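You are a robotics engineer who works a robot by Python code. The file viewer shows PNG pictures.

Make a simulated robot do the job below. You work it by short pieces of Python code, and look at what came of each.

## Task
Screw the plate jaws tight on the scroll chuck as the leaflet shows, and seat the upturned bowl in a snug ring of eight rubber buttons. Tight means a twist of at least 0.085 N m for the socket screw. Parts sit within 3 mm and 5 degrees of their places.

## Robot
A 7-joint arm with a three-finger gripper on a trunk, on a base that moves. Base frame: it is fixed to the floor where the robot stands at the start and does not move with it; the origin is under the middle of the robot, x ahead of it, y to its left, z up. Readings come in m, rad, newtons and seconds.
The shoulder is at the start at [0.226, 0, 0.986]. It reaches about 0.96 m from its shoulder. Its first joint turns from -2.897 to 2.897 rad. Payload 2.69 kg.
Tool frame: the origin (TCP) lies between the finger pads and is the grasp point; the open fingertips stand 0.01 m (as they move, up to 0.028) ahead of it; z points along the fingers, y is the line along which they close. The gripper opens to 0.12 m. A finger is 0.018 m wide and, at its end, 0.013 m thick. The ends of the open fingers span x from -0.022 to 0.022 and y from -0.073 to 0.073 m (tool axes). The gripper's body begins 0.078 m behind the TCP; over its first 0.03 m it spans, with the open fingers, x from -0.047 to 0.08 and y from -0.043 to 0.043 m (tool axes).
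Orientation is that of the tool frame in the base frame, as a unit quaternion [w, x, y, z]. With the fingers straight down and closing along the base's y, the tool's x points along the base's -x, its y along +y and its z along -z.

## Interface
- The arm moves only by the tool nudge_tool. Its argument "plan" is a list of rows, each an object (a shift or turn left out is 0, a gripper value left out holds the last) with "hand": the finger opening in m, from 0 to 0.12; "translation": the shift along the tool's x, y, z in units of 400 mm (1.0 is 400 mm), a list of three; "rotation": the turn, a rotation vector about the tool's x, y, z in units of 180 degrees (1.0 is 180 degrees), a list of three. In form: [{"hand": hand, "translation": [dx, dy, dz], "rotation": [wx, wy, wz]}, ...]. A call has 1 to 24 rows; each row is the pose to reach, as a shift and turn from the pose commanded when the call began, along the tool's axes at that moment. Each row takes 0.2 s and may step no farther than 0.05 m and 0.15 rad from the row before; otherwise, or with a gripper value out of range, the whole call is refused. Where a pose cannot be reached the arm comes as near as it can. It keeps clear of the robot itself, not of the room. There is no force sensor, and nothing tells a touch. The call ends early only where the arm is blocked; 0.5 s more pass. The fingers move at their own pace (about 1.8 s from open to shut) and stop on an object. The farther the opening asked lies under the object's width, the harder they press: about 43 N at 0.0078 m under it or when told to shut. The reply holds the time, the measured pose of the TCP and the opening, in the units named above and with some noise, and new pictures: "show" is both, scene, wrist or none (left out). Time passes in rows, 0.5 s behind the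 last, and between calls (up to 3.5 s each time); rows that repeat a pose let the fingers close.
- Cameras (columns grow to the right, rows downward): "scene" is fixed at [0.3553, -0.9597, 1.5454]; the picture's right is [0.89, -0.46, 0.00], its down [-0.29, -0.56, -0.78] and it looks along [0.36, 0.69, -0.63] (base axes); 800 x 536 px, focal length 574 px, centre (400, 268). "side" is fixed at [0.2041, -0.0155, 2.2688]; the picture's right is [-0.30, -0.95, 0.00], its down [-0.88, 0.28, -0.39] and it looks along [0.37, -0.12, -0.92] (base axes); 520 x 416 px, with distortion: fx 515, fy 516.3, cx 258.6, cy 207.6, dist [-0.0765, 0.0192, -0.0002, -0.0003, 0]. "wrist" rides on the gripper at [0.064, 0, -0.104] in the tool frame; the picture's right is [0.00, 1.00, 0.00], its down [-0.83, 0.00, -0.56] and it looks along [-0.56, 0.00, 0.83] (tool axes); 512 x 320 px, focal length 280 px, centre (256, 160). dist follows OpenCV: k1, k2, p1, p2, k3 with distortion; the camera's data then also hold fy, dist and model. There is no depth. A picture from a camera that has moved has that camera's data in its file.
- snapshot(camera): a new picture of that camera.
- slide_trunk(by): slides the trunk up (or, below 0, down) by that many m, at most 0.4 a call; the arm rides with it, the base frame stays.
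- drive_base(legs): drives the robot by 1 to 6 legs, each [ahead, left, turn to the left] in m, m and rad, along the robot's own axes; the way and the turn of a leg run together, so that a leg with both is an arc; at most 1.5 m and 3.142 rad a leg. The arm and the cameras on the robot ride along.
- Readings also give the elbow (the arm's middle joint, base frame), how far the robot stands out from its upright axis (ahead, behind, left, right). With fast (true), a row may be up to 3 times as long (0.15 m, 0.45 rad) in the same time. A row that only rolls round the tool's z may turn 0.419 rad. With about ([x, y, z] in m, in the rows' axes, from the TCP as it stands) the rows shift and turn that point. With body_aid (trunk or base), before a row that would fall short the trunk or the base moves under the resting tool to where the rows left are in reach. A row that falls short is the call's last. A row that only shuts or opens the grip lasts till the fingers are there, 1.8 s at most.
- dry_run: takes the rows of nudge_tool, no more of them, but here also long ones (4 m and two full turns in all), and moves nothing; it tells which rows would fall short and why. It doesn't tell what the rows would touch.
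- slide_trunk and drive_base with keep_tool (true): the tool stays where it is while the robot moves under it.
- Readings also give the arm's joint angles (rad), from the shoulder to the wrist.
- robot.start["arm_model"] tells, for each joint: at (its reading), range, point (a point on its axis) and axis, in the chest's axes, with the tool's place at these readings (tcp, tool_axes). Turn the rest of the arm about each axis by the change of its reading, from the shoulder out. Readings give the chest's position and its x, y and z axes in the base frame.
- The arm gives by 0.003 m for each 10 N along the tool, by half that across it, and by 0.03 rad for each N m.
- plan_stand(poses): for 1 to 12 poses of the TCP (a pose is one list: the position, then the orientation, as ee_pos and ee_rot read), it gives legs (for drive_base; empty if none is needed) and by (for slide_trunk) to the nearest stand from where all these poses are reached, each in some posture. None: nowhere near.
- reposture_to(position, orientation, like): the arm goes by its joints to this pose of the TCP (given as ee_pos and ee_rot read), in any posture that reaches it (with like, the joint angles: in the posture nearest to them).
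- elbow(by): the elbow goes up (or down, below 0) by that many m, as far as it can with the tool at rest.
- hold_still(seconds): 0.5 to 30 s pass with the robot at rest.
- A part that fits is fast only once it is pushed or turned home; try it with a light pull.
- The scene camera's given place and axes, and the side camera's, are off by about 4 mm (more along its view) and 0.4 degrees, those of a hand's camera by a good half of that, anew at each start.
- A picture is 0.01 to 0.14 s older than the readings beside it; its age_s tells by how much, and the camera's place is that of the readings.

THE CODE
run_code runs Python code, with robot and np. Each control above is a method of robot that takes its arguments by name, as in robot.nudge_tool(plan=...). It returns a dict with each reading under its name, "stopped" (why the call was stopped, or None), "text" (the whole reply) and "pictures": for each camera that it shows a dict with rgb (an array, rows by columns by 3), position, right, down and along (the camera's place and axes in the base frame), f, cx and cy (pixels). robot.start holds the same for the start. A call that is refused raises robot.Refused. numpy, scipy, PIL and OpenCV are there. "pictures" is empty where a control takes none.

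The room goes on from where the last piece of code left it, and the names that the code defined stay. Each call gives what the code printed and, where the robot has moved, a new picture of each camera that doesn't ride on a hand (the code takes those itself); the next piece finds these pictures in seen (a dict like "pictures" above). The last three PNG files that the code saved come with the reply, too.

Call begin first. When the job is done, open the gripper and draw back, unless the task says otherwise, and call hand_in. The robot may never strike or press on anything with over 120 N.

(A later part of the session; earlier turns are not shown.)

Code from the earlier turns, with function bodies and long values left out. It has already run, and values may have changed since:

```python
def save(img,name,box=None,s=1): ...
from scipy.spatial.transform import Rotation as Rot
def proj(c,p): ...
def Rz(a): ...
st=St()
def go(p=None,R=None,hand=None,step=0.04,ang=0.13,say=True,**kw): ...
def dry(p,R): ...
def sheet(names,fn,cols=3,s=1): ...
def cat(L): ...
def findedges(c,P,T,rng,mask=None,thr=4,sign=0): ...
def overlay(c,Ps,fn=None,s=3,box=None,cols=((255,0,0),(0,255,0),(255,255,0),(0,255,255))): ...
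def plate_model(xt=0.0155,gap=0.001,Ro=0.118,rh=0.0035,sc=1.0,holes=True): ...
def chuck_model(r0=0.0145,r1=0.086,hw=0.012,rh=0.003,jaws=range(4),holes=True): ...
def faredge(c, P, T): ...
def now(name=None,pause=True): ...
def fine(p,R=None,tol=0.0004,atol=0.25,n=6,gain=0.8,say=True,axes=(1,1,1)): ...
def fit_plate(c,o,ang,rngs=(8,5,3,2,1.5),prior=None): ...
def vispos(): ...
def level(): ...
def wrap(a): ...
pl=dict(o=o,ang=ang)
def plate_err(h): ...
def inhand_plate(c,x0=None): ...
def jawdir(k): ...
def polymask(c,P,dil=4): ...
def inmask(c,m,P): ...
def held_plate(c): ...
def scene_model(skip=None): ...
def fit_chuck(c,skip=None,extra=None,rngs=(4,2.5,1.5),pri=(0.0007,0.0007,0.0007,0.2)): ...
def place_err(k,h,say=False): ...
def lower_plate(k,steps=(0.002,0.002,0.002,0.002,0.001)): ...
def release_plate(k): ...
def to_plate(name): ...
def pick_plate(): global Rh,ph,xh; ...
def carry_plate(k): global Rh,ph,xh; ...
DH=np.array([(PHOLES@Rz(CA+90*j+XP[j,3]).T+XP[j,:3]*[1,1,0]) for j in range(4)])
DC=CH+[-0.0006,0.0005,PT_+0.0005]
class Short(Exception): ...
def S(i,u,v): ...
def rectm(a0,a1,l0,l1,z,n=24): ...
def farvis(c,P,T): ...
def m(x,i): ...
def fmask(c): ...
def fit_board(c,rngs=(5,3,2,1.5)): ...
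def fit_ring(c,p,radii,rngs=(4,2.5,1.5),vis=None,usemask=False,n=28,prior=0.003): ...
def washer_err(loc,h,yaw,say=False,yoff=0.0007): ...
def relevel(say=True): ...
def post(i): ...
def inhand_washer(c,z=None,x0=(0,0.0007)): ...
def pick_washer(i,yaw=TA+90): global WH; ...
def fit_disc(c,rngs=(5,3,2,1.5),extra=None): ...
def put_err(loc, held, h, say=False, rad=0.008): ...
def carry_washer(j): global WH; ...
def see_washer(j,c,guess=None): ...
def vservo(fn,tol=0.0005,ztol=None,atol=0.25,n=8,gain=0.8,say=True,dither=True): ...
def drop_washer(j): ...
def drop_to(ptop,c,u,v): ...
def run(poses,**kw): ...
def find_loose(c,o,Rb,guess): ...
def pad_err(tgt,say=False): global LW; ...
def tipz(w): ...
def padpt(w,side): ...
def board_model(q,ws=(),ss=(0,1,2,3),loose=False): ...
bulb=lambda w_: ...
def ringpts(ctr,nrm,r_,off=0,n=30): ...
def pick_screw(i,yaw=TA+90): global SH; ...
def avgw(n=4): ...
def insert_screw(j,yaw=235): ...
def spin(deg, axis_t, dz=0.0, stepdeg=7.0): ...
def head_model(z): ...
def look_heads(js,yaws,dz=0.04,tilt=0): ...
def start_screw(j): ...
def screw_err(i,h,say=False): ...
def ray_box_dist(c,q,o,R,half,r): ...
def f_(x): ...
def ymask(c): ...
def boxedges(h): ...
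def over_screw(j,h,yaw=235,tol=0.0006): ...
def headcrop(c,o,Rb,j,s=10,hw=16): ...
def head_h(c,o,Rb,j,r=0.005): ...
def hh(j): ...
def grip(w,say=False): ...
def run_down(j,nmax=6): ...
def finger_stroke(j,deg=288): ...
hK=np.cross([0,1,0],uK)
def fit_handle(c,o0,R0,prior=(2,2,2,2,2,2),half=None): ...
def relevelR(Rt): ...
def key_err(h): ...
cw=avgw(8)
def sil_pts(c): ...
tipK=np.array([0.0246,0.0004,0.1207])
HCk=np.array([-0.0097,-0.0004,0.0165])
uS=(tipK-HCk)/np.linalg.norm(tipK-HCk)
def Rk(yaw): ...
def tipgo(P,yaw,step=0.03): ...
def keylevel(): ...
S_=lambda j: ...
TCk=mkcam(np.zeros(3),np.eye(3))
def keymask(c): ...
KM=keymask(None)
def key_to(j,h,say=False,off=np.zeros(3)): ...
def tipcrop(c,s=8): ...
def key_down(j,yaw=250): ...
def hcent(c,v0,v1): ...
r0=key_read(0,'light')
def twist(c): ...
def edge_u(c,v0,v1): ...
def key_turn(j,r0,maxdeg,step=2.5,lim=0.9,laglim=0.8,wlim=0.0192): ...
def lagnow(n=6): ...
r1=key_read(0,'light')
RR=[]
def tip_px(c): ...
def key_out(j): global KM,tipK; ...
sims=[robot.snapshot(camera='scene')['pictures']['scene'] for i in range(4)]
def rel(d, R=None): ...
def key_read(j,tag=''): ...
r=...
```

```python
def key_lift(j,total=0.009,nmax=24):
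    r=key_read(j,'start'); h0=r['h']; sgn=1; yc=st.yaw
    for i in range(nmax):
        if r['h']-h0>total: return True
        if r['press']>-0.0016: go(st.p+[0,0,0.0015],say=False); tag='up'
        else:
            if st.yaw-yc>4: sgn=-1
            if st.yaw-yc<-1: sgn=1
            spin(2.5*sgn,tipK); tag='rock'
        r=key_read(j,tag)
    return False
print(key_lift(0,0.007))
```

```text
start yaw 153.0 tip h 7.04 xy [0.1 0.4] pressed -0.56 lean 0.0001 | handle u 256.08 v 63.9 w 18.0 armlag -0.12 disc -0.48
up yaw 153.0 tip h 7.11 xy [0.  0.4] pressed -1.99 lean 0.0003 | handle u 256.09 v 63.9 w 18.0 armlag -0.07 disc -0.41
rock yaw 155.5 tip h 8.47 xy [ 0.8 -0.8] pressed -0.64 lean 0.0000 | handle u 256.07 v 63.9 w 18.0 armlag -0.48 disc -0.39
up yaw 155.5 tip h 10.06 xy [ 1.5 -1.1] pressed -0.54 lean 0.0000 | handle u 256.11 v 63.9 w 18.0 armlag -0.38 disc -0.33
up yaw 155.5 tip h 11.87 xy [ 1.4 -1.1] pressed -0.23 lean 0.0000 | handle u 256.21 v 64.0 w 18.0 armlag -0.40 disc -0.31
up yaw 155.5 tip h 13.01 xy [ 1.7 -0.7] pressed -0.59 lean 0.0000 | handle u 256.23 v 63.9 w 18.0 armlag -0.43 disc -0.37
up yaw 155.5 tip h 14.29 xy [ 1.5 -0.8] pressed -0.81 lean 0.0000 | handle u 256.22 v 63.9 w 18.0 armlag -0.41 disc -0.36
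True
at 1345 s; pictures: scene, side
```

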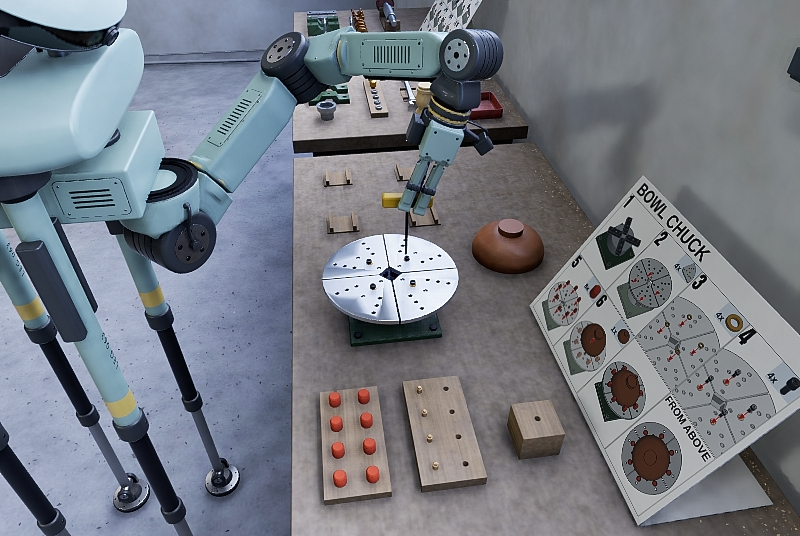

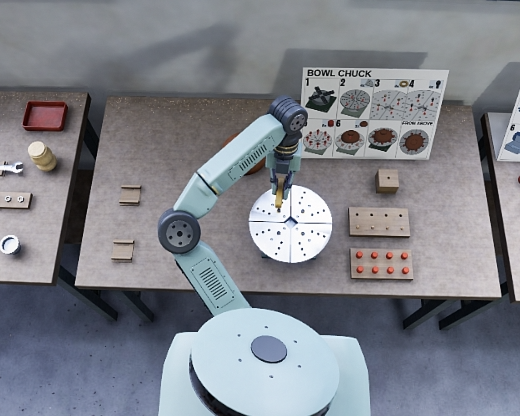

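```python
P0=st.p+st.R@tipK
tipgo(P0+[0,0,0.004],175,0.004); tipgo(P0+[0,0,0.016],230,0.004); keylevel()
c=avgw(6); u,v=tip_px(c); print('tip px',u,v,'model',proj(TCk,tipK),tipK)
def ends(c):
    out=[]
    for (v0,v1,rev) in ((50,90,False),(185,225,True)):
        col=c['rgb'][v0:v1,252:260].astype(float).mean(1); y=(col[:,0]+col[:,1])/2-col[:,2]
        if rev: y=y[::-1]
        k=np.argmax(y>40); t=k+0.5-(y[k]-40)/(y[k]-y[k-1]); out.append(v1-t if rev else v0+t)
    return np.round(out,2)
print(ends(cw),ends(c))
sheet([cw['rgb'][0:220,176:336],c['rgb'][0:220,176:336]],'a.png',2,4); save(c['rgb'],'b.png',(231,0,281,60),14)
```

```text
shaft lean [-0.43 -0.45] -> [-0.19  0.03]
tip px 257.20918575604173 33.400000000000105 model [257.9586  36.2847] [0.0248 0.001  0.1206]
[ 64.87 208.42] [ 62.86 205.26]
at 1349 s; pictures: scene, side, a.png, b.png
```

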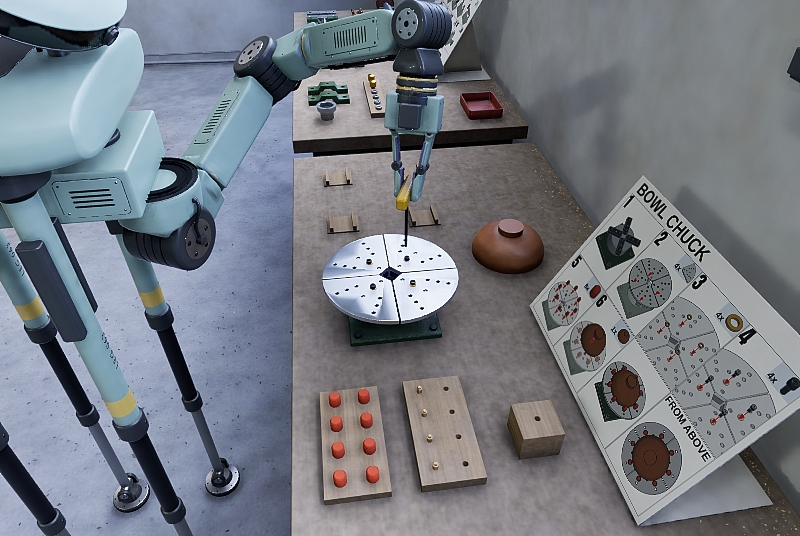

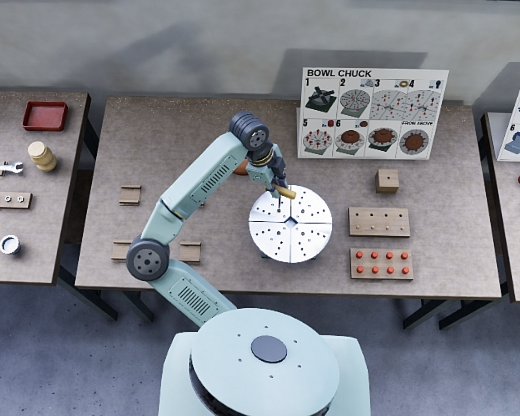

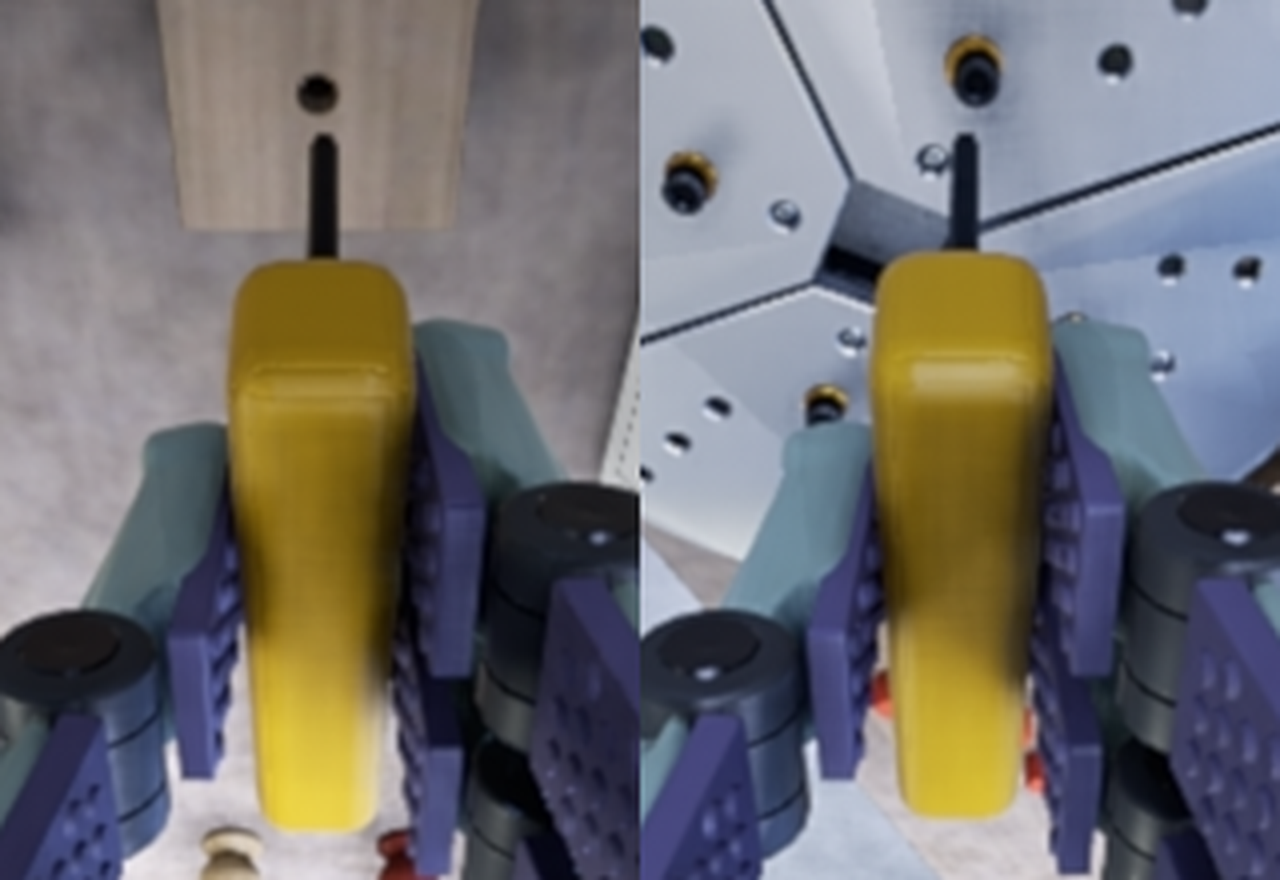

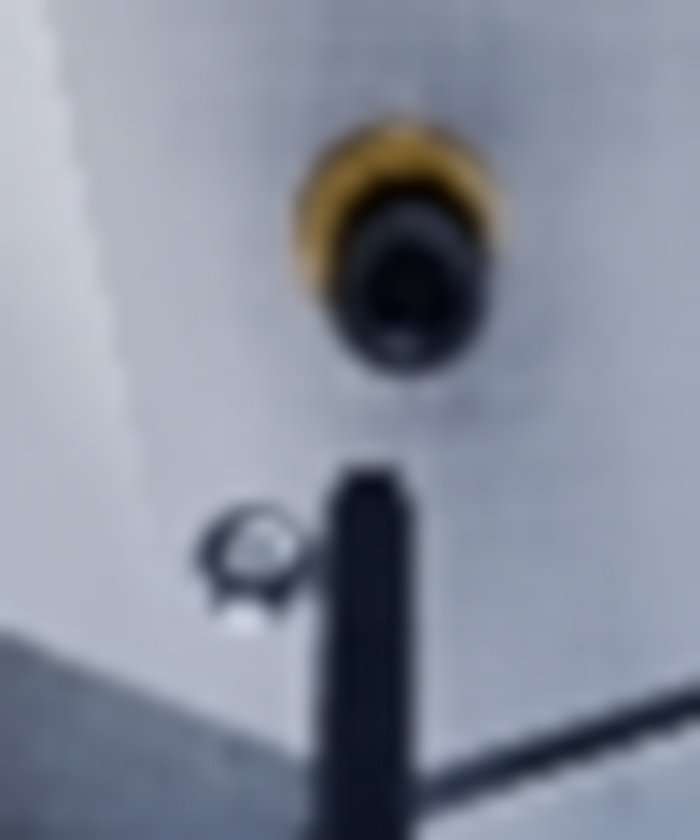

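```python
print('screw 0 gauge',[round(np.mean(edge_u(r_['c'],74,81)),2) for r_ in [r0,r1]+RR])
tipK[1]=0.0005; HCk=HCk+uS*0.003; KM=keymask(None)
def key_down(j,yaw=256):
    if (st.p+st.R@tipK)[2]<DC[2]+0.02: tipgo(np.r_[(st.p+st.R@tipK)[:2],DC[2]+0.024],st.yaw,0.004)
    tipgo(S_(j)+[0.002,-0.002,0.024],yaw,0.015); keylevel()
    vservo(key_to(j,0.015),tol=0.0008,ztol=0.001,say=False)
    vservo(key_to(j,0.0118),tol=0.00035,ztol=0.0007,gain=0.5,n=12,dither=False)
    ims=[tipcrop(pl['c'])]; f=key_to(j,0.0,False); e,_=f(); z0=st.p[2]+e[2]; log=[]
    for i in range(10):
        go(st.p+[0.4*e[0],0.4*e[1],-0.001],say=False); e,_=f(); lag=(z0-st.p[2])-e[2]; ims.append(tipcrop(pl['c'])); log.append(np.round(e*1e3,1).tolist())
        if lag>0.0013: break
    print(log); sheet(ims,'a.png',5,1); print('tip over the plate %.2f, pressed by %.2f'%(-e[2]*1e3,lag*1e3)); st.z0=z0; return -e[2]
def key_find(j,maxdeg=75):
    r0=key_read(j,'rest'); r=r0; y0=st.yaw; ufree=r0['un']
    while y0-st.yaw<maxdeg:
        spin(-3,tipK); r=key_read(j,'seek')
        if ufree-r['un']>0.6 or r['w']>r0['w']+0.00035: print('load'); break
        if r['press']<0.0007 and r['h']>0.0052: go(st.p+[0,0,-0.0008],say=False)
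    return ufree,r
key_down(1); uf,r=key_find(1)
```

```text
screw 0 gauge [np.float64(256.31), np.float64(255.05), np.float64(252.82), np.float64(252.7), np.float64(252.53), np.float64(252.42), np.float64(252.28), np.float64(252.22), np.float64(252.23)]
shaft lean [-0.3  -0.41] -> [-0.23 -0.  ]
servo 12 left mm [-0.18  0.5   0.37] deg 0.00 (517, 0.28)
[[0.6, -0.2, -10.9], [0.4, -0.6, -9.7], [0.8, 0.3, -8.5], [0.3, -0.4, -7.5], [0.3, -0.4, -7.5], [0.3, -0.4, -7.5]]
tip over the plate 7.48, pressed by 2.05
rest yaw 256.0 tip h 7.47 xy [ 0.3 -0.4] pressed 2.05 lean -0.0003 | handle u 256.86 v 63.1 w 18.0 armlag -0.21 disc -0.43
seek yaw 253.0 tip h 7.31 xy [ 0.3 -0.3] pressed 1.89 lean -0.0003 | handle u 256.63 v 63.1 w 18.0 armlag -0.24 disc -0.58
seek yaw 250.0 tip h 7.49 xy [ 0.2 -0.4] pressed 2.07 lean -0.0003 | handle u 256.54 v 63.0 w 18.0 armlag -0.17 disc -0.47
seek yaw 247.0 tip h 7.49 xy [ 0.2 -0.3] pressed 2.07 lean -0.0004 | handle u 256.52 v 63.1 w 18.0 armlag -0.16 disc -0.40
seek yaw 244.0 tip h 7.39 xy [ 0.3 -0.3] pressed 1.97 lean -0.0003 | handle u 256.55 v 63.0 w 18.0 armlag -0.32 disc -0.43
seek yaw 241.0 tip h 7.33 xy [ 0.3 -0.2] pressed 1.91 lean -0.0002 | handle u 256.51 v 63.0 w 18.0 armlag -0.17 disc -0.43
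seek yaw 238.0 tip h 7.22 xy [ 0.3 -0.2] pressed 1.80 lean -0.0003 | handle u 256.47 v 62.9 w 18.0 armlag -0.07 disc -0.45
seek yaw 235.0 tip h 7.09 xy [ 0.4 -0.1] pressed 1.67 lean -0.0003 | handle u 256.49 v 63.0 w 18.0 armlag -0.09 disc -0.47
seek yaw 232.0 tip h 7.11 xy [ 0.4 -0.2] pressed 1.69 lean -0.0003 | handle u 256.46 v 63.0 w 18.0 armlag -0.05 disc -0.47
seek yaw 229.0 tip h 7.03 xy [ 0.4 -0.1] pressed 1.60 lean -0.0003 | handle u 256.46 v 63.0 w 18.0 armlag -0.09 disc -0.52
seek yaw 226.0 tip h 6.94 xy [ 0.4 -0.1] pressed 1.52 lean -0.0003 | handle u 256.47 v 63.1 w 18.0 armlag 0.01 disc -0.41
seek yaw 223.0 tip h 6.90 xy [ 0.4 -0.1] pressed 1.48 lean -0.0003 | handle u 256.45 v 63.0 w 18.0 armlag -0.05 disc -0.39
seek yaw 220.0 tip h 5.70 xy [ 0.5 -0.2] pressed 0.28 lean -0.0001 | handle u 256.47 v 63.0 w 18.0 armlag 0.00 disc -0.39
seek yaw 217.0 tip h 4.68 xy [ 0.6 -0.1] pressed 0.06 lean -0.0001 | handle u 256.45 v 63.0 w 18.0 armlag -0.13 disc -0.47
seek yaw 214.0 tip h 4.79 xy [ 0.5 -0. ] pressed 0.17 lean -0.0001 | handle u 256.47 v 63.1 w 18.0 armlag -0.18 disc -0.31
seek yaw 211.0 tip h 4.81 xy [0.7 0.1] pressed 0.18 lean -0.0001 | handle u 256.47 v 63.1 w 18.0 armlag -0.08 disc -0.40
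seek yaw 208.0 tip h 4.78 xy [0.7 0.1] pressed 0.16 lean -0.0001 | handle u 256.46 v 63.1 w 18.0 armlag -0.15 disc -0.55
seek yaw 205.0 tip h 4.63 xy [ 0.7 -0. ] pressed 0.01 lean -0.0001 | handle u 256.44 v 63.1 w 18.0 armlag -0.08 disc -0.43
seek yaw 202.0 tip h 4.87 xy [0.7 0.1] pressed 0.25 lean 0.0000 | handle u 256.45 v 63.1 w 18.0 armlag -0.16 disc -0.63
seek yaw 199.0 tip h 4.83 xy [0.8 0.1] pressed 0.20 lean -0.0002 | handle u 256.42 v 63.2 w 18.0 armlag -0.09 disc -0.72
seek yaw 196.0 tip h 4.75 xy [0.8 0.1] pressed 0.12 lean -0.0003 | handle u 256.42 v 63.2 w 18.0 armlag 0.00 disc -0.78
seek yaw 193.0 tip h 4.88 xy [0.8 0.2] pressed 0.26 lean -0.0002 | handle u 256.10 v 63.2 w 18.0 armlag -0.08 disc -0.73
load
at 1382 s; pictures: scene, side, a.png
```

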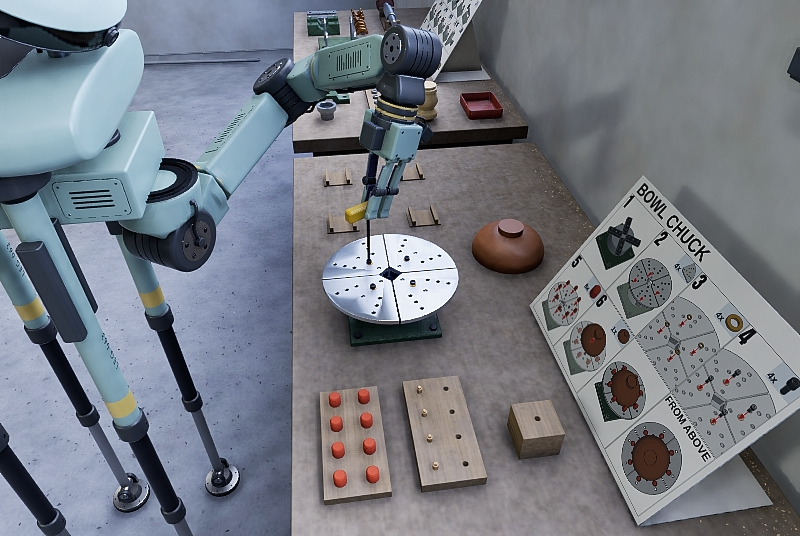

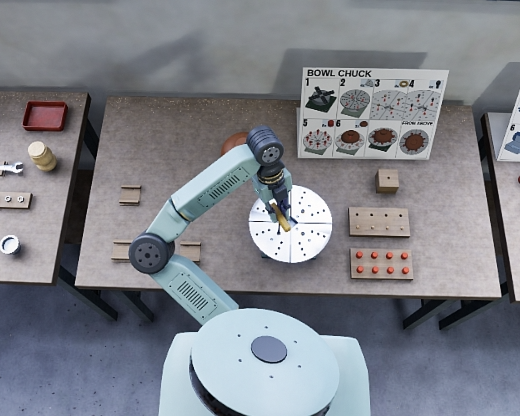

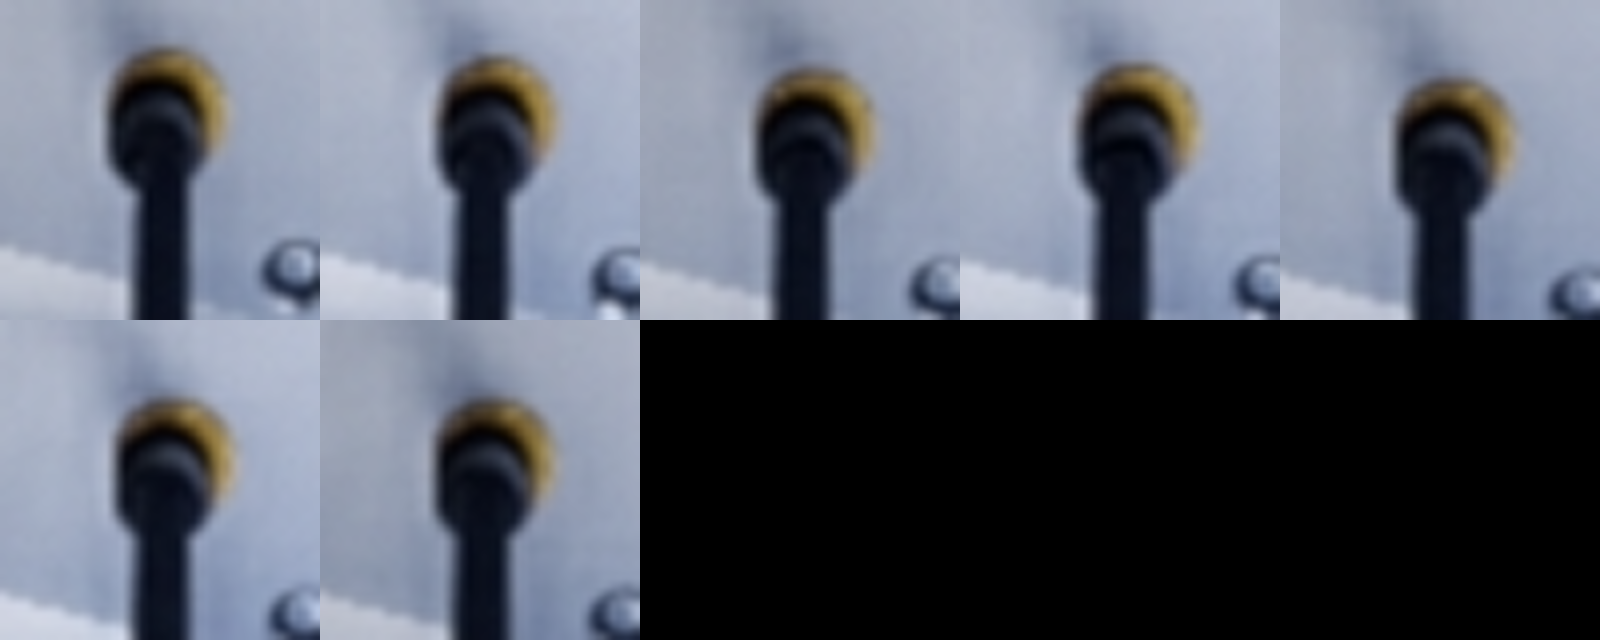

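```python
def key_tighten(j,ufree,du=4.0,ymin=128,maxdeg=80):
    grip(0.016); r=key_read(j,'light'); y0=st.yaw; hit=0
    while st.yaw-3>=ymin and y0-st.yaw<maxdeg:
        if 'every row' not in dry(st.p+st.R@tipK-Rz(-9)@st.R@tipK+[0,0,0.012],Rz(-9)@st.R): print('reach ends'); return False
        spin(-3,tipK); r=key_read(j,'turn')
        if ufree-r['un']>du: hit+=1
        if hit>=2 or ufree-r['un']>du+1.5 or r['lag']>0.9: return True
    return False
print(key_tighten(1,256.45))
```

```text
light yaw 193.0 tip h 4.73 xy [1.2 0.7] pressed 0.11 lean -0.0001 | handle u 255.28 v 63.7 w 18.2 armlag 0.04 disc -0.76
turn yaw 190.0 tip h 5.01 xy [0.9 0.5] pressed 0.39 lean -0.0002 | handle u 252.44 v 64.3 w 19.1 armlag -0.02 disc -0.65
turn yaw 187.0 tip h 5.02 xy [0.4 0.3] pressed 0.40 lean -0.0003 | handle u 251.73 v 64.4 w 19.6 armlag 0.12 disc -0.64
True
at 1385 s; pictures: scene, side
```

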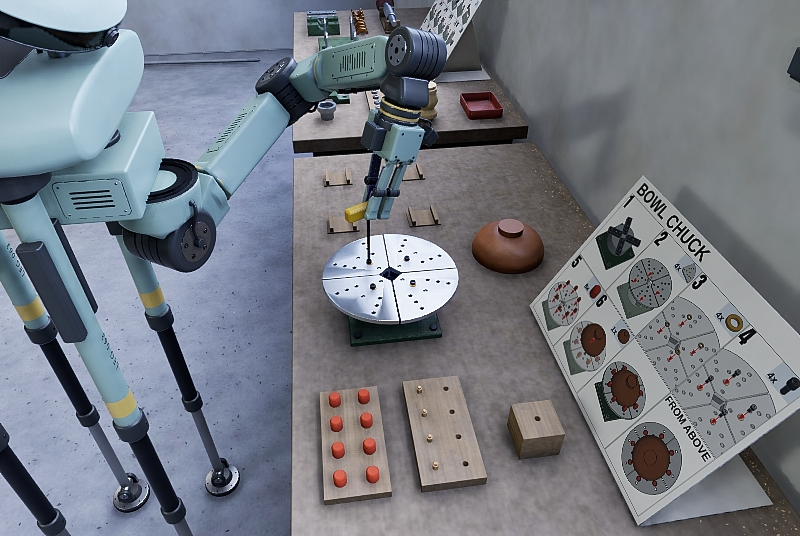

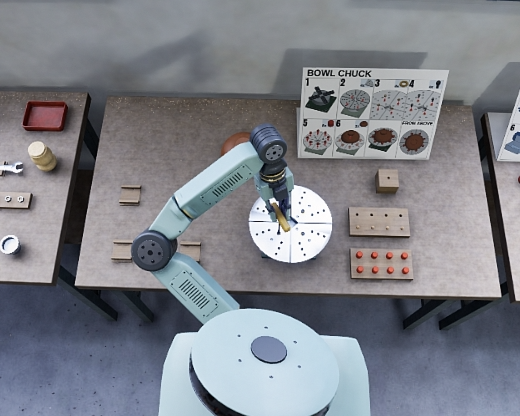

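```python
def key_out(j):
    spin(6,tipK,stepdeg=3); grip(0.006); spin(9,tipK,stepdeg=3); r=key_read(j,'free'); st.z0=st.p[2]+r['e'][2]
    ok=key_lift(j,0.007)
    if not ok: print('still held'); return False
    P0=st.p+st.R@tipK; tipgo(P0+[0,0,0.004],min(st.yaw+20,250),0.004); tipgo(P0+[0,0,0.014],240,0.004)
    c=avgw(4); print('tip px',tip_px(c),'ends',ends(c)); return c
c=key_out(1); save(c['rgb'],'b.png',(206,0,306,90),8)
```

```text
free yaw 202.0 tip h 4.72 xy [0.5 0.5] pressed 0.09 lean -0.0002 | handle u 256.39 v 66.0 w 17.7 armlag -0.28 disc -0.76
start yaw 202.0 tip h 4.67 xy [0.6 0.5] pressed -0.04 lean -0.0002 | handle u 256.40 v 65.9 w 17.7 armlag -0.28 disc -0.79
up yaw 202.0 tip h 5.21 xy [0.6 0.5] pressed -1.00 lean 0.0000 | handle u 256.42 v 66.0 w 17.7 armlag -0.36 disc -0.76
up yaw 202.0 tip h 7.22 xy [0.3 0.8] pressed -0.50 lean 0.0000 | handle u 256.40 v 66.0 w 17.7 armlag -0.40 disc -0.80
up yaw 202.0 tip h 8.06 xy [0.2 0.8] pressed -1.15 lean 0.0000 | handle u 256.41 v 66.0 w 17.7 armlag -0.41 disc -0.78
up yaw 202.0 tip h 9.91 xy [0.7 0.7] pressed -0.80 lean 0.0000 | handle u 256.41 v 65.9 w 17.7 armlag -0.39 disc -0.76
up yaw 202.0 tip h 10.78 xy [0.7 0.7] pressed -1.43 lean 0.0000 | handle u 256.43 v 66.0 w 17.7 armlag -0.43 disc -0.84
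up yaw 202.0 tip h 12.85 xy [-0.4  1.2] pressed -0.87 lean 0.0000 | handle u 256.43 v 66.0 w 17.7 armlag -0.38 disc -0.72
tip px (np.float64(256.7684784583029), np.float64(33.300000000000104)) ends [ 65.7  205.88]
at 1397 s; pictures: scene, side, b.png
```

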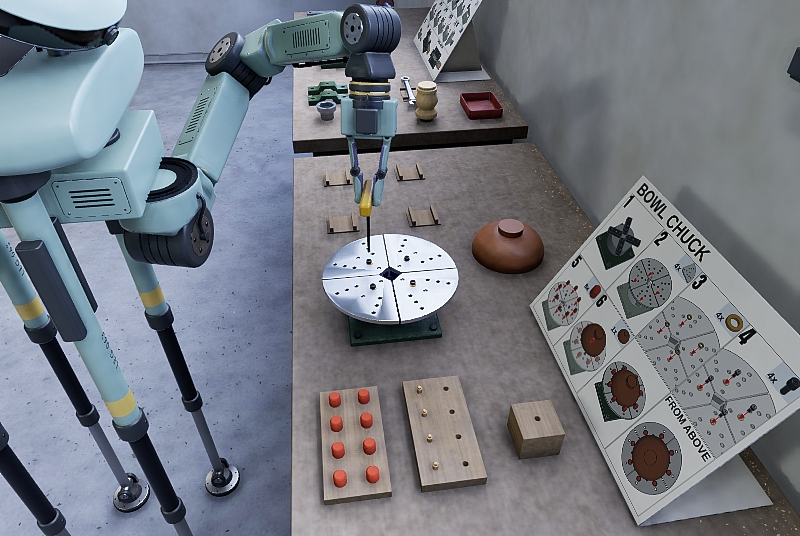

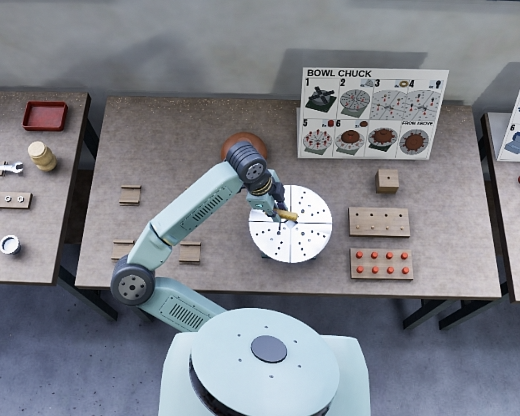

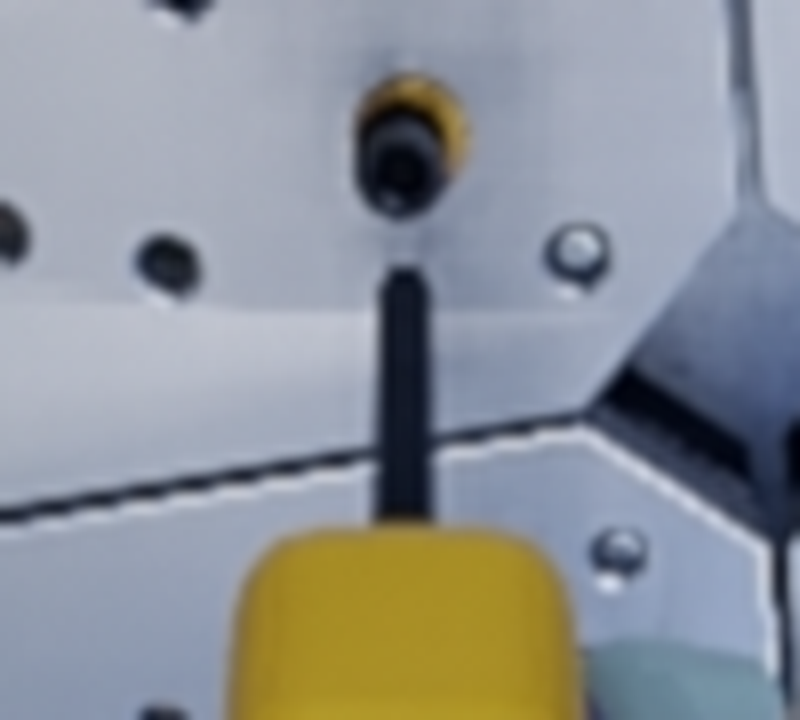

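```python
tipK[1]=0.0002; uS=(tipK+uS*0.003-(HCk-hK*0.0012)); uS/=np.linalg.norm(uS); print(uS)
def key_find(j,maxdeg=100):
    r0=key_read(j,'rest'); r=r0; y0=st.yaw; us=[]
    while y0-st.yaw<maxdeg:
        spin(-3,tipK); r=key_read(j,'seek')
        if len(us)>=2 and (np.median(us[-4:])-r['un']>0.3 or r['w']>r0['w']+0.00035): print('load'); break
        us.append(r['un'])
        if r['press']<0.0007 and r['h']>0.0055: go(st.p+[0,0,-0.0008],say=False)
    return np.median(us[-4:]),r
key_down(2); uf,r=key_find(2)
if r['h']<0.006: print(key_tighten(2,uf,du=4.3))
```

```text
[0.3246 0.0055 0.9458]
shaft lean [-0.84 -0.57] -> [-0.47  0.15]
servo 9 left mm [0.34 0.06 0.58] deg 0.00 (329, 0.32)
[[0.3, -0.0, -10.4], [-0.0, -0.7, -10.3], [0.3, -0.1, -10.3]]
tip over the plate 10.25, pressed by 2.02
rest yaw 256.0 tip h 10.17 xy [ 0.4 -0. ] pressed 1.94 lean 0.0000 | handle u 256.77 v 66.0 w 17.7 armlag -0.54 disc -0.65
seek yaw 253.0 tip h 10.21 xy [-0.5  0.4] pressed 1.97 lean 0.0000 | handle u 256.77 v 66.0 w 17.7 armlag -0.23 disc -0.66
seek yaw 250.0 tip h 9.55 xy [-0.2  0.3] pressed 1.32 lean 0.0000 | handle u 256.78 v 65.9 w 17.7 armlag -0.17 disc -0.57
seek yaw 247.0 tip h 9.37 xy [-0.1  0.5] pressed 1.13 lean 0.0000 | handle u 256.64 v 65.9 w 17.7 armlag -0.19 disc -0.58
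seek yaw 244.0 tip h 9.03 xy [-0.4  0.9] pressed 0.79 lean 0.0000 | handle u 256.63 v 65.9 w 17.7 armlag -0.23 disc -0.53
seek yaw 241.0 tip h 8.61 xy [-1.2  0.3] pressed 0.38 lean 0.0000 | handle u 256.63 v 66.0 w 17.7 armlag -0.20 disc -0.35
seek yaw 238.0 tip h 7.20 xy [-0.6 -0.2] pressed -0.23 lean 0.0000 | handle u 256.61 v 66.0 w 17.7 armlag -0.19 disc -0.28
seek yaw 235.0 tip h 6.71 xy [-0.1  0.1] pressed 0.08 lean -0.0001 | handle u 256.59 v 65.9 w 17.7 armlag -0.24 disc -0.31
seek yaw 232.0 tip h 6.77 xy [0.2 0.1] pressed 0.94 lean 0.0000 | handle u 256.66 v 65.9 w 17.7 armlag -0.13 disc -0.27
seek yaw 229.0 tip h 7.01 xy [ 0.4 -0. ] pressed 1.18 lean 0.0000 | handle u 256.77 v 66.0 w 17.7 armlag -0.09 disc -0.33
seek yaw 226.0 tip h 6.63 xy [0.2 0.2] pressed 0.80 lean -0.0002 | handle u 256.77 v 66.0 w 17.7 armlag -0.17 disc -0.35
seek yaw 223.0 tip h 6.68 xy [0.2 0.1] pressed 0.85 lean -0.0002 | handle u 256.37 v 66.0 w 17.7 armlag -0.25 disc -0.44
load
at 1421 s; pictures: scene, side, a.png
```

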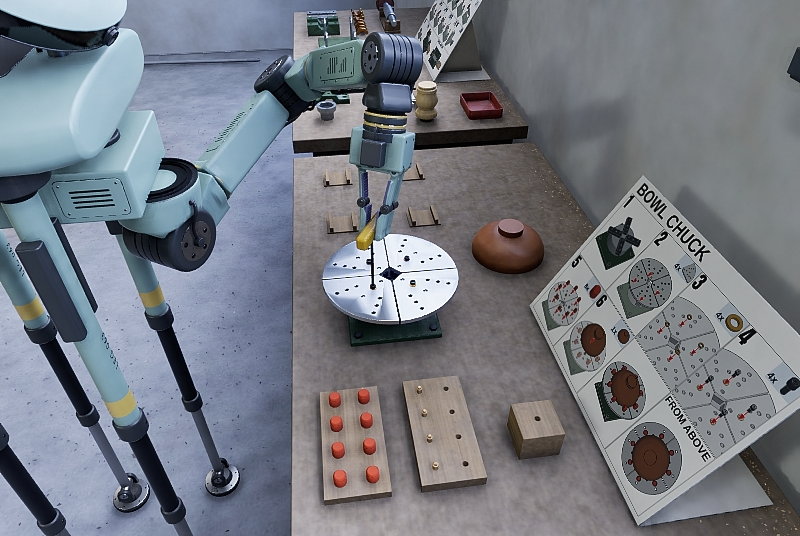

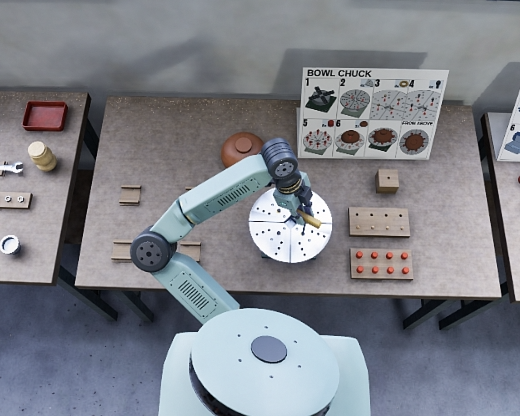

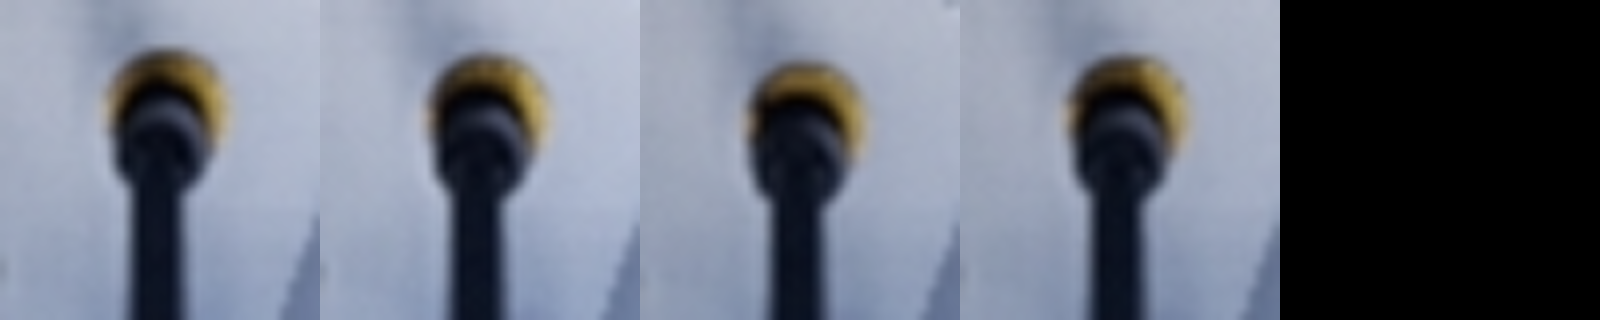

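```python
def key_find(j,maxdeg=100):
    r=key_read(j,'rest'); w0=r['w']; y0=st.yaw; us=[]
    while y0-st.yaw<maxdeg:
        for k in range(3):
            if r['lean']>-0.00025 and r['h']>0.0052 and r['press']<0.003: go(st.p+[0.3*r['e'][0],0.3*r['e'][1],-0.0008],say=False); r=key_read(j,'  press')
        us.append(r['un'])
        spin(-3,tipK); r=key_read(j,'seek')
        if len(us)>=2 and (np.median(us[-5:])-r['un']>0.55 or r['w']>w0+0.00035): print('load'); break
    return np.median(us[-5:]),r
spin(6,tipK,stepdeg=3); uf,r=key_find(2,75); save(r['c']['rgb'],'b.png',(206,0,306,90),8)
```

```text
rest yaw 229.0 tip h 6.68 xy [0.1 0.1] pressed 0.84 lean -0.0002 | handle u 256.77 v 65.9 w 17.7 armlag -0.33 disc -0.38
  press yaw 229.0 tip h 6.68 xy [0.1 0.1] pressed 1.64 lean -0.0002 | handle u 256.77 v 65.9 w 17.7 armlag -0.26 disc -0.29
  press yaw 229.0 tip h 6.63 xy [0.1 0.1] pressed 2.40 lean -0.0003 | handle u 256.79 v 65.9 w 17.7 armlag -0.25 disc -0.34
seek yaw 226.0 tip h 6.64 xy [0.2 0.2] pressed 2.40 lean -0.0003 | handle u 256.74 v 65.9 w 17.7 armlag -0.21 disc -0.42
seek yaw 223.0 tip h 6.59 xy [0.2 0.1] pressed 2.35 lean -0.0003 | handle u 256.49 v 66.0 w 17.7 armlag -0.05 disc -0.32
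seek yaw 220.0 tip h 6.58 xy [0.3 0.1] pressed 2.34 lean -0.0003 | handle u 256.59 v 65.9 w 17.7 armlag -0.02 disc -0.43
seek yaw 217.0 tip h 6.42 xy [0.3 0.2] pressed 2.18 lean -0.0003 | handle u 256.62 v 66.0 w 17.7 armlag -0.32 disc -0.28
seek yaw 214.0 tip h 6.42 xy [0.3 0.2] pressed 2.19 lean -0.0003 | handle u 256.63 v 66.0 w 17.7 armlag -0.15 disc -0.26
seek yaw 211.0 tip h 6.59 xy [0.3 0.1] pressed 2.36 lean -0.0003 | handle u 256.65 v 66.1 w 17.7 armlag -0.32 disc -0.46
seek yaw 208.0 tip h 6.79 xy [0.3 0. ] pressed 2.56 lean -0.0003 | handle u 256.61 v 66.0 w 17.7 armlag -0.16 disc -0.41
seek yaw 205.0 tip h 6.88 xy [0.3 0. ] pressed 2.65 lean -0.0003 | handle u 256.60 v 66.0 w 17.7 armlag -0.15 disc -0.47
seek yaw 202.0 tip h 7.29 xy [ 0.2 -0. ] pressed 3.06 lean -0.0002 | handle u 256.57 v 66.1 w 17.7 armlag -0.03 disc -0.36
seek yaw 199.0 tip h 7.43 xy [0.1 0.1] pressed 3.20 lean -0.0003 | handle u 256.52 v 66.2 w 17.7 armlag -0.11 disc -0.34
seek yaw 196.0 tip h 7.49 xy [0.1 0.1] pressed 3.25 lean -0.0005 | handle u 256.53 v 66.1 w 17.7 armlag -0.04 disc -0.32
seek yaw 193.0 tip h 7.55 xy [0.  0.1] pressed 3.32 lean -0.0003 | handle u 256.51 v 66.2 w 17.7 armlag 0.02 disc -0.33
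seek yaw 190.0 tip h 7.54 xy [-0.   0.1] pressed 3.30 lean -0.0003 | handle u 256.52 v 66.3 w 17.7 armlag 0.00 disc -0.32
seek yaw 187.0 tip h 6.62 xy [-0.1  0.1] pressed 2.39 lean -0.0003 | handle u 256.35 v 66.4 w 17.7 armlag -0.02 disc -0.25
seek yaw 184.0 tip h 5.58 xy [-0.2  0.3] pressed 1.35 lean -0.0001 | handle u 256.05 v 66.4 w 17.7 armlag -0.27 disc -0.30
  press yaw 184.0 tip h 5.51 xy [-0.1  0.2] pressed 2.08 lean -0.0001 | handle u 256.24 v 66.4 w 17.7 armlag -0.18 disc -0.31
  press yaw 184.0 tip h 5.37 xy [-0.1  0.2] pressed 2.73 lean -0.0001 | handle u 256.25 v 66.4 w 17.7 armlag -0.13 disc -0.24
  press yaw 184.0 tip h 5.34 xy [-0.1  0.3] pressed 3.51 lean -0.0001 | handle u 256.27 v 66.4 w 17.7 armlag -0.13 disc -0.25
seek yaw 181.0 tip h 5.32 xy [-0.2  0.3] pressed 3.48 lean -0.0002 | handle u 256.38 v 66.2 w 17.7 armlag -0.15 disc -0.27
seek yaw 178.0 tip h 5.30 xy [-0.3  0.2] pressed 3.47 lean -0.0002 | handle u 256.43 v 66.4 w 17.7 armlag -0.08 disc -0.22
seek yaw 175.0 tip h 5.48 xy [-0.3  0.4] pressed 3.64 lean -0.0003 | handle u 256.43 v 66.3 w 17.7 armlag -0.10 disc -0.27
seek yaw 172.0 tip h 5.26 xy [-0.2  0.4] pressed 3.43 lean -0.0002 | handle u 256.50 v 66.4 w 17.7 armlag -0.14 disc -0.20
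seek yaw 169.0 tip h 5.29 xy [-0.3  0.4] pressed 3.45 lean -0.0002 | handle u 256.51 v 66.4 w 17.7 armlag -0.02 disc -0.19
seek yaw 166.0 tip h 5.38 xy [-0.3  0.5] pressed 3.55 lean -0.0003 | handle u 256.48 v 66.5 w 17.7 armlag -0.00 disc -0.29
seek yaw 163.0 tip h 5.36 xy [-0.3  0.5] pressed 3.53 lean -0.0004 | handle u 256.49 v 66.3 w 17.7 armlag 0.01 disc -0.39
seek yaw 160.0 tip h 5.33 xy [-0.3  0.5] pressed 3.50 lean -0.0004 | handle u 256.46 v 66.4 w 17.7 armlag 0.15 disc -0.31
seek yaw 157.0 tip h 5.36 xy [-0.3  0.5] pressed 3.53 lean -0.0003 | handle u 256.45 v 66.3 w 17.7 armlag 0.23 disc -0.37
seek yaw 154.0 tip h 5.08 xy [-0.1  0.5] pressed 3.25 lean -0.0004 | handle u 256.42 v 66.3 w 17.7 armlag -0.12 disc -0.30
at 1452 s; pictures: scene, side, b.png
```

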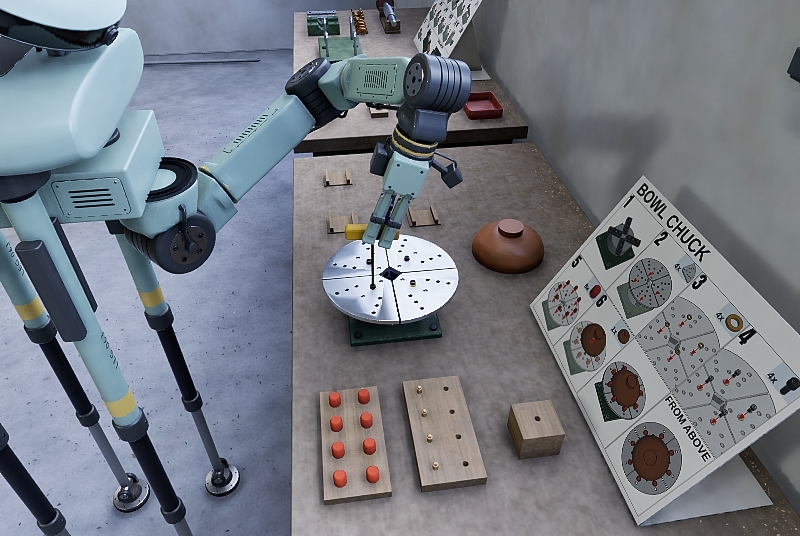

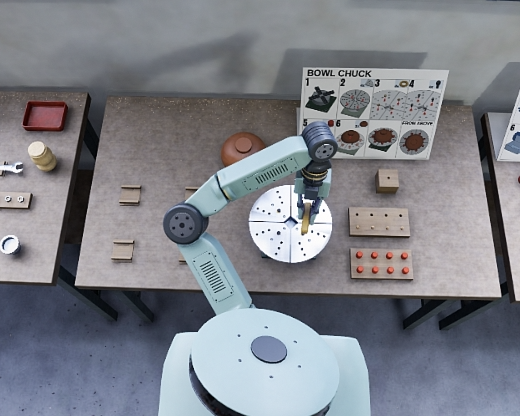

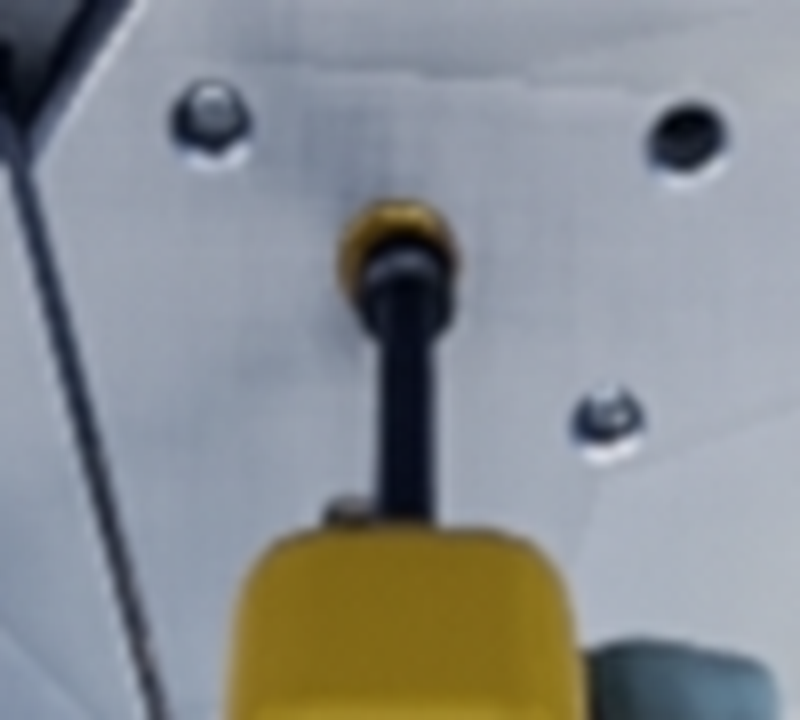

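```python
go(st.p+[0,0,0.002],say=False)
print(key_tighten(2,256.5,du=4.3,ymin=100))
```

```text
light yaw 154.0 tip h 5.16 xy [-0.3  1.3] pressed 1.33 lean 0.0000 | handle u 256.45 v 65.8 w 17.7 armlag -0.09 disc -0.31
turn yaw 151.0 tip h 5.32 xy [-0.5 -0.1] pressed 1.49 lean -0.0001 | handle u 255.60 v 66.2 w 17.7 armlag -0.02 disc -0.39
turn yaw 148.0 tip h 5.31 xy [-0.8 -0.3] pressed 1.48 lean -0.0001 | handle u 255.50 v 66.2 w 17.7 armlag 0.05 disc -0.40
turn yaw 145.0 tip h 5.33 xy [-0.8 -0.4] pressed 1.49 lean 0.0000 | handle u 255.48 v 66.3 w 17.7 armlag -0.00 disc -0.26
turn yaw 142.0 tip h 5.21 xy [-0.6  0.9] pressed 1.37 lean -0.0001 | handle u 255.51 v 65.8 w 18.4 armlag 0.03 disc -0.34
turn yaw 139.0 tip h 5.16 xy [-0.8  1. ] pressed 1.32 lean -0.0002 | handle u 255.41 v 65.6 w 18.4 armlag -0.22 disc -0.43
turn yaw 136.0 tip h 5.09 xy [-0.6  0.8] pressed 1.25 lean 0.0000 | handle u 255.45 v 65.6 w 18.4 armlag 0.17 disc -0.30
turn yaw 133.0 tip h 5.03 xy [-0.6  0.4] pressed 1.20 lean 0.0000 | handle u 255.56 v 65.7 w 18.4 armlag -0.13 disc -0.22
turn yaw 130.0 tip h 4.86 xy [-0.5  0.5] pressed 1.02 lean -0.0001 | handle u 255.23 v 65.6 w 18.4 armlag -0.08 disc -0.27
turn yaw 127.0 tip h 5.03 xy [-0.6  0.5] pressed 1.19 lean -0.0002 | handle u 255.16 v 65.8 w 18.4 armlag 0.06 disc -0.34
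turn yaw 124.0 tip h 4.97 xy [-0.4  0.7] pressed 1.13 lean -0.0002 | handle u 255.11 v 65.8 w 18.4 armlag -0.17 disc -0.38
turn yaw 121.0 tip h 5.08 xy [-0.4  0.7] pressed 1.25 lean 0.0000 | handle u 255.10 v 65.8 w 18.4 armlag 0.12 disc -0.42
reach ends
False
at 1465 s; pictures: scene, side
```

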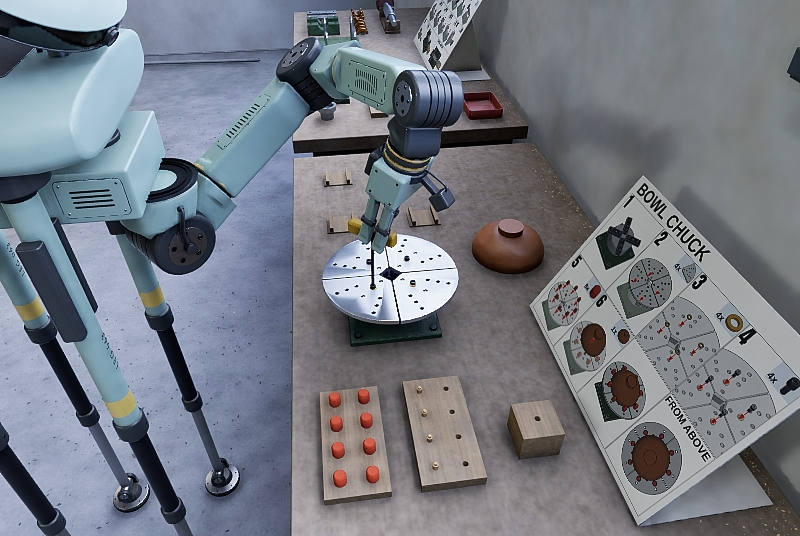

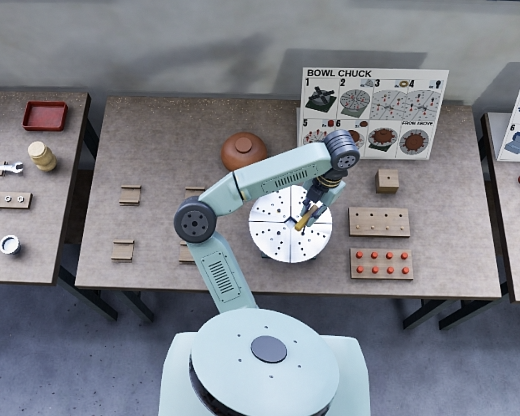

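```python
def key_down(j,yaw=256):
    if (st.p+st.R@tipK)[2]<DC[2]+0.02: tipgo(np.r_[(st.p+st.R@tipK)[:2],DC[2]+0.024],st.yaw,0.004)
    tipgo(S_(j)+[0.002,-0.002,0.024],yaw,0.015); keylevel()
    vservo(key_to(j,0.015),tol=0.0008,ztol=0.001,say=False)
    vservo(key_to(j,0.0112),tol=0.00035,ztol=0.0007,gain=0.5,n=12,dither=False)
    ims=[tipcrop(pl['c'])]; f=key_to(j,0.0,False); e,_=f(); z0=st.p[2]+e[2]; log=[]
    for i in range(10):
        go(st.p+[0.4*e[0],0.4*e[1],-0.001],say=False); e,_=f(); lag=(z0-st.p[2])-e[2]; ims.append(tipcrop(pl['c'])); log.append(np.round(e*1e3,1).tolist())
        if (lag>0.0013 and -e[2]<0.0088) or lag>0.0035: break
    print(log); sheet(ims,'a.png',5,1); print('tip over the plate %.2f, pressed by %.2f'%(-e[2]*1e3,lag*1e3)); st.z0=z0; return -e[2]
c=key_out(2)
if c is not False: h_=key_down(2,254)
```

```text
free yaw 136.0 tip h 5.16 xy [0.  0.5] pressed 1.32 lean 0.0000 | handle u 256.13 v 66.1 w 18.0 armlag -0.33 disc -0.26
start yaw 136.0 tip h 5.15 xy [0.  0.5] pressed -0.01 lean 0.0000 | handle u 256.13 v 66.0 w 18.0 armlag -0.33 disc -0.24
up yaw 136.0 tip h 6.33 xy [-0.   0.6] pressed -0.33 lean 0.0000 | handle u 256.28 v 66.1 w 18.0 armlag -0.29 disc -0.22
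up yaw 136.0 tip h 7.52 xy [0.  0.7] pressed -0.64 lean 0.0000 | handle u 256.27 v 66.0 w 18.0 armlag -0.29 disc -0.17
up yaw 136.0 tip h 9.34 xy [-0.9  1.1] pressed -0.32 lean 0.0000 | handle u 256.30 v 66.1 w 18.0 armlag -0.30 disc -0.18
up yaw 136.0 tip h 11.20 xy [-0.9  1.1] pressed 0.05 lean 0.0000 | handle u 256.31 v 66.1 w 18.0 armlag -0.28 disc -0.17
up yaw 136.0 tip h 12.38 xy [-0.   0.6] pressed -0.28 lean 0.0000 | handle u 256.25 v 66.2 w 18.0 armlag -0.26 disc -0.16
tip px (np.float64(256.965295812432), np.float64(34.100000000000115)) ends [ 65.59 206.18]
shaft lean [-1.03 -0.02] -> [-0.31 -0.06]
servo 12 left mm [ 0.44 -0.63 -0.37] deg 0.00 (326, 0.3)
[[0.4, 0.4, -10.2], [0.1, 0.7, -10.2], [0.8, 0.2, -10.1], [0.6, -0.6, -8.8], [0.3, -0.6, -7.3], [0.0, -0.5, -6.0], [-0.0, -0.6, -5.2], [-0.0, -0.6, -5.2]]
tip over the plate 5.24, pressed by 1.67
at 1489 s; pictures: scene, side, a.png
```

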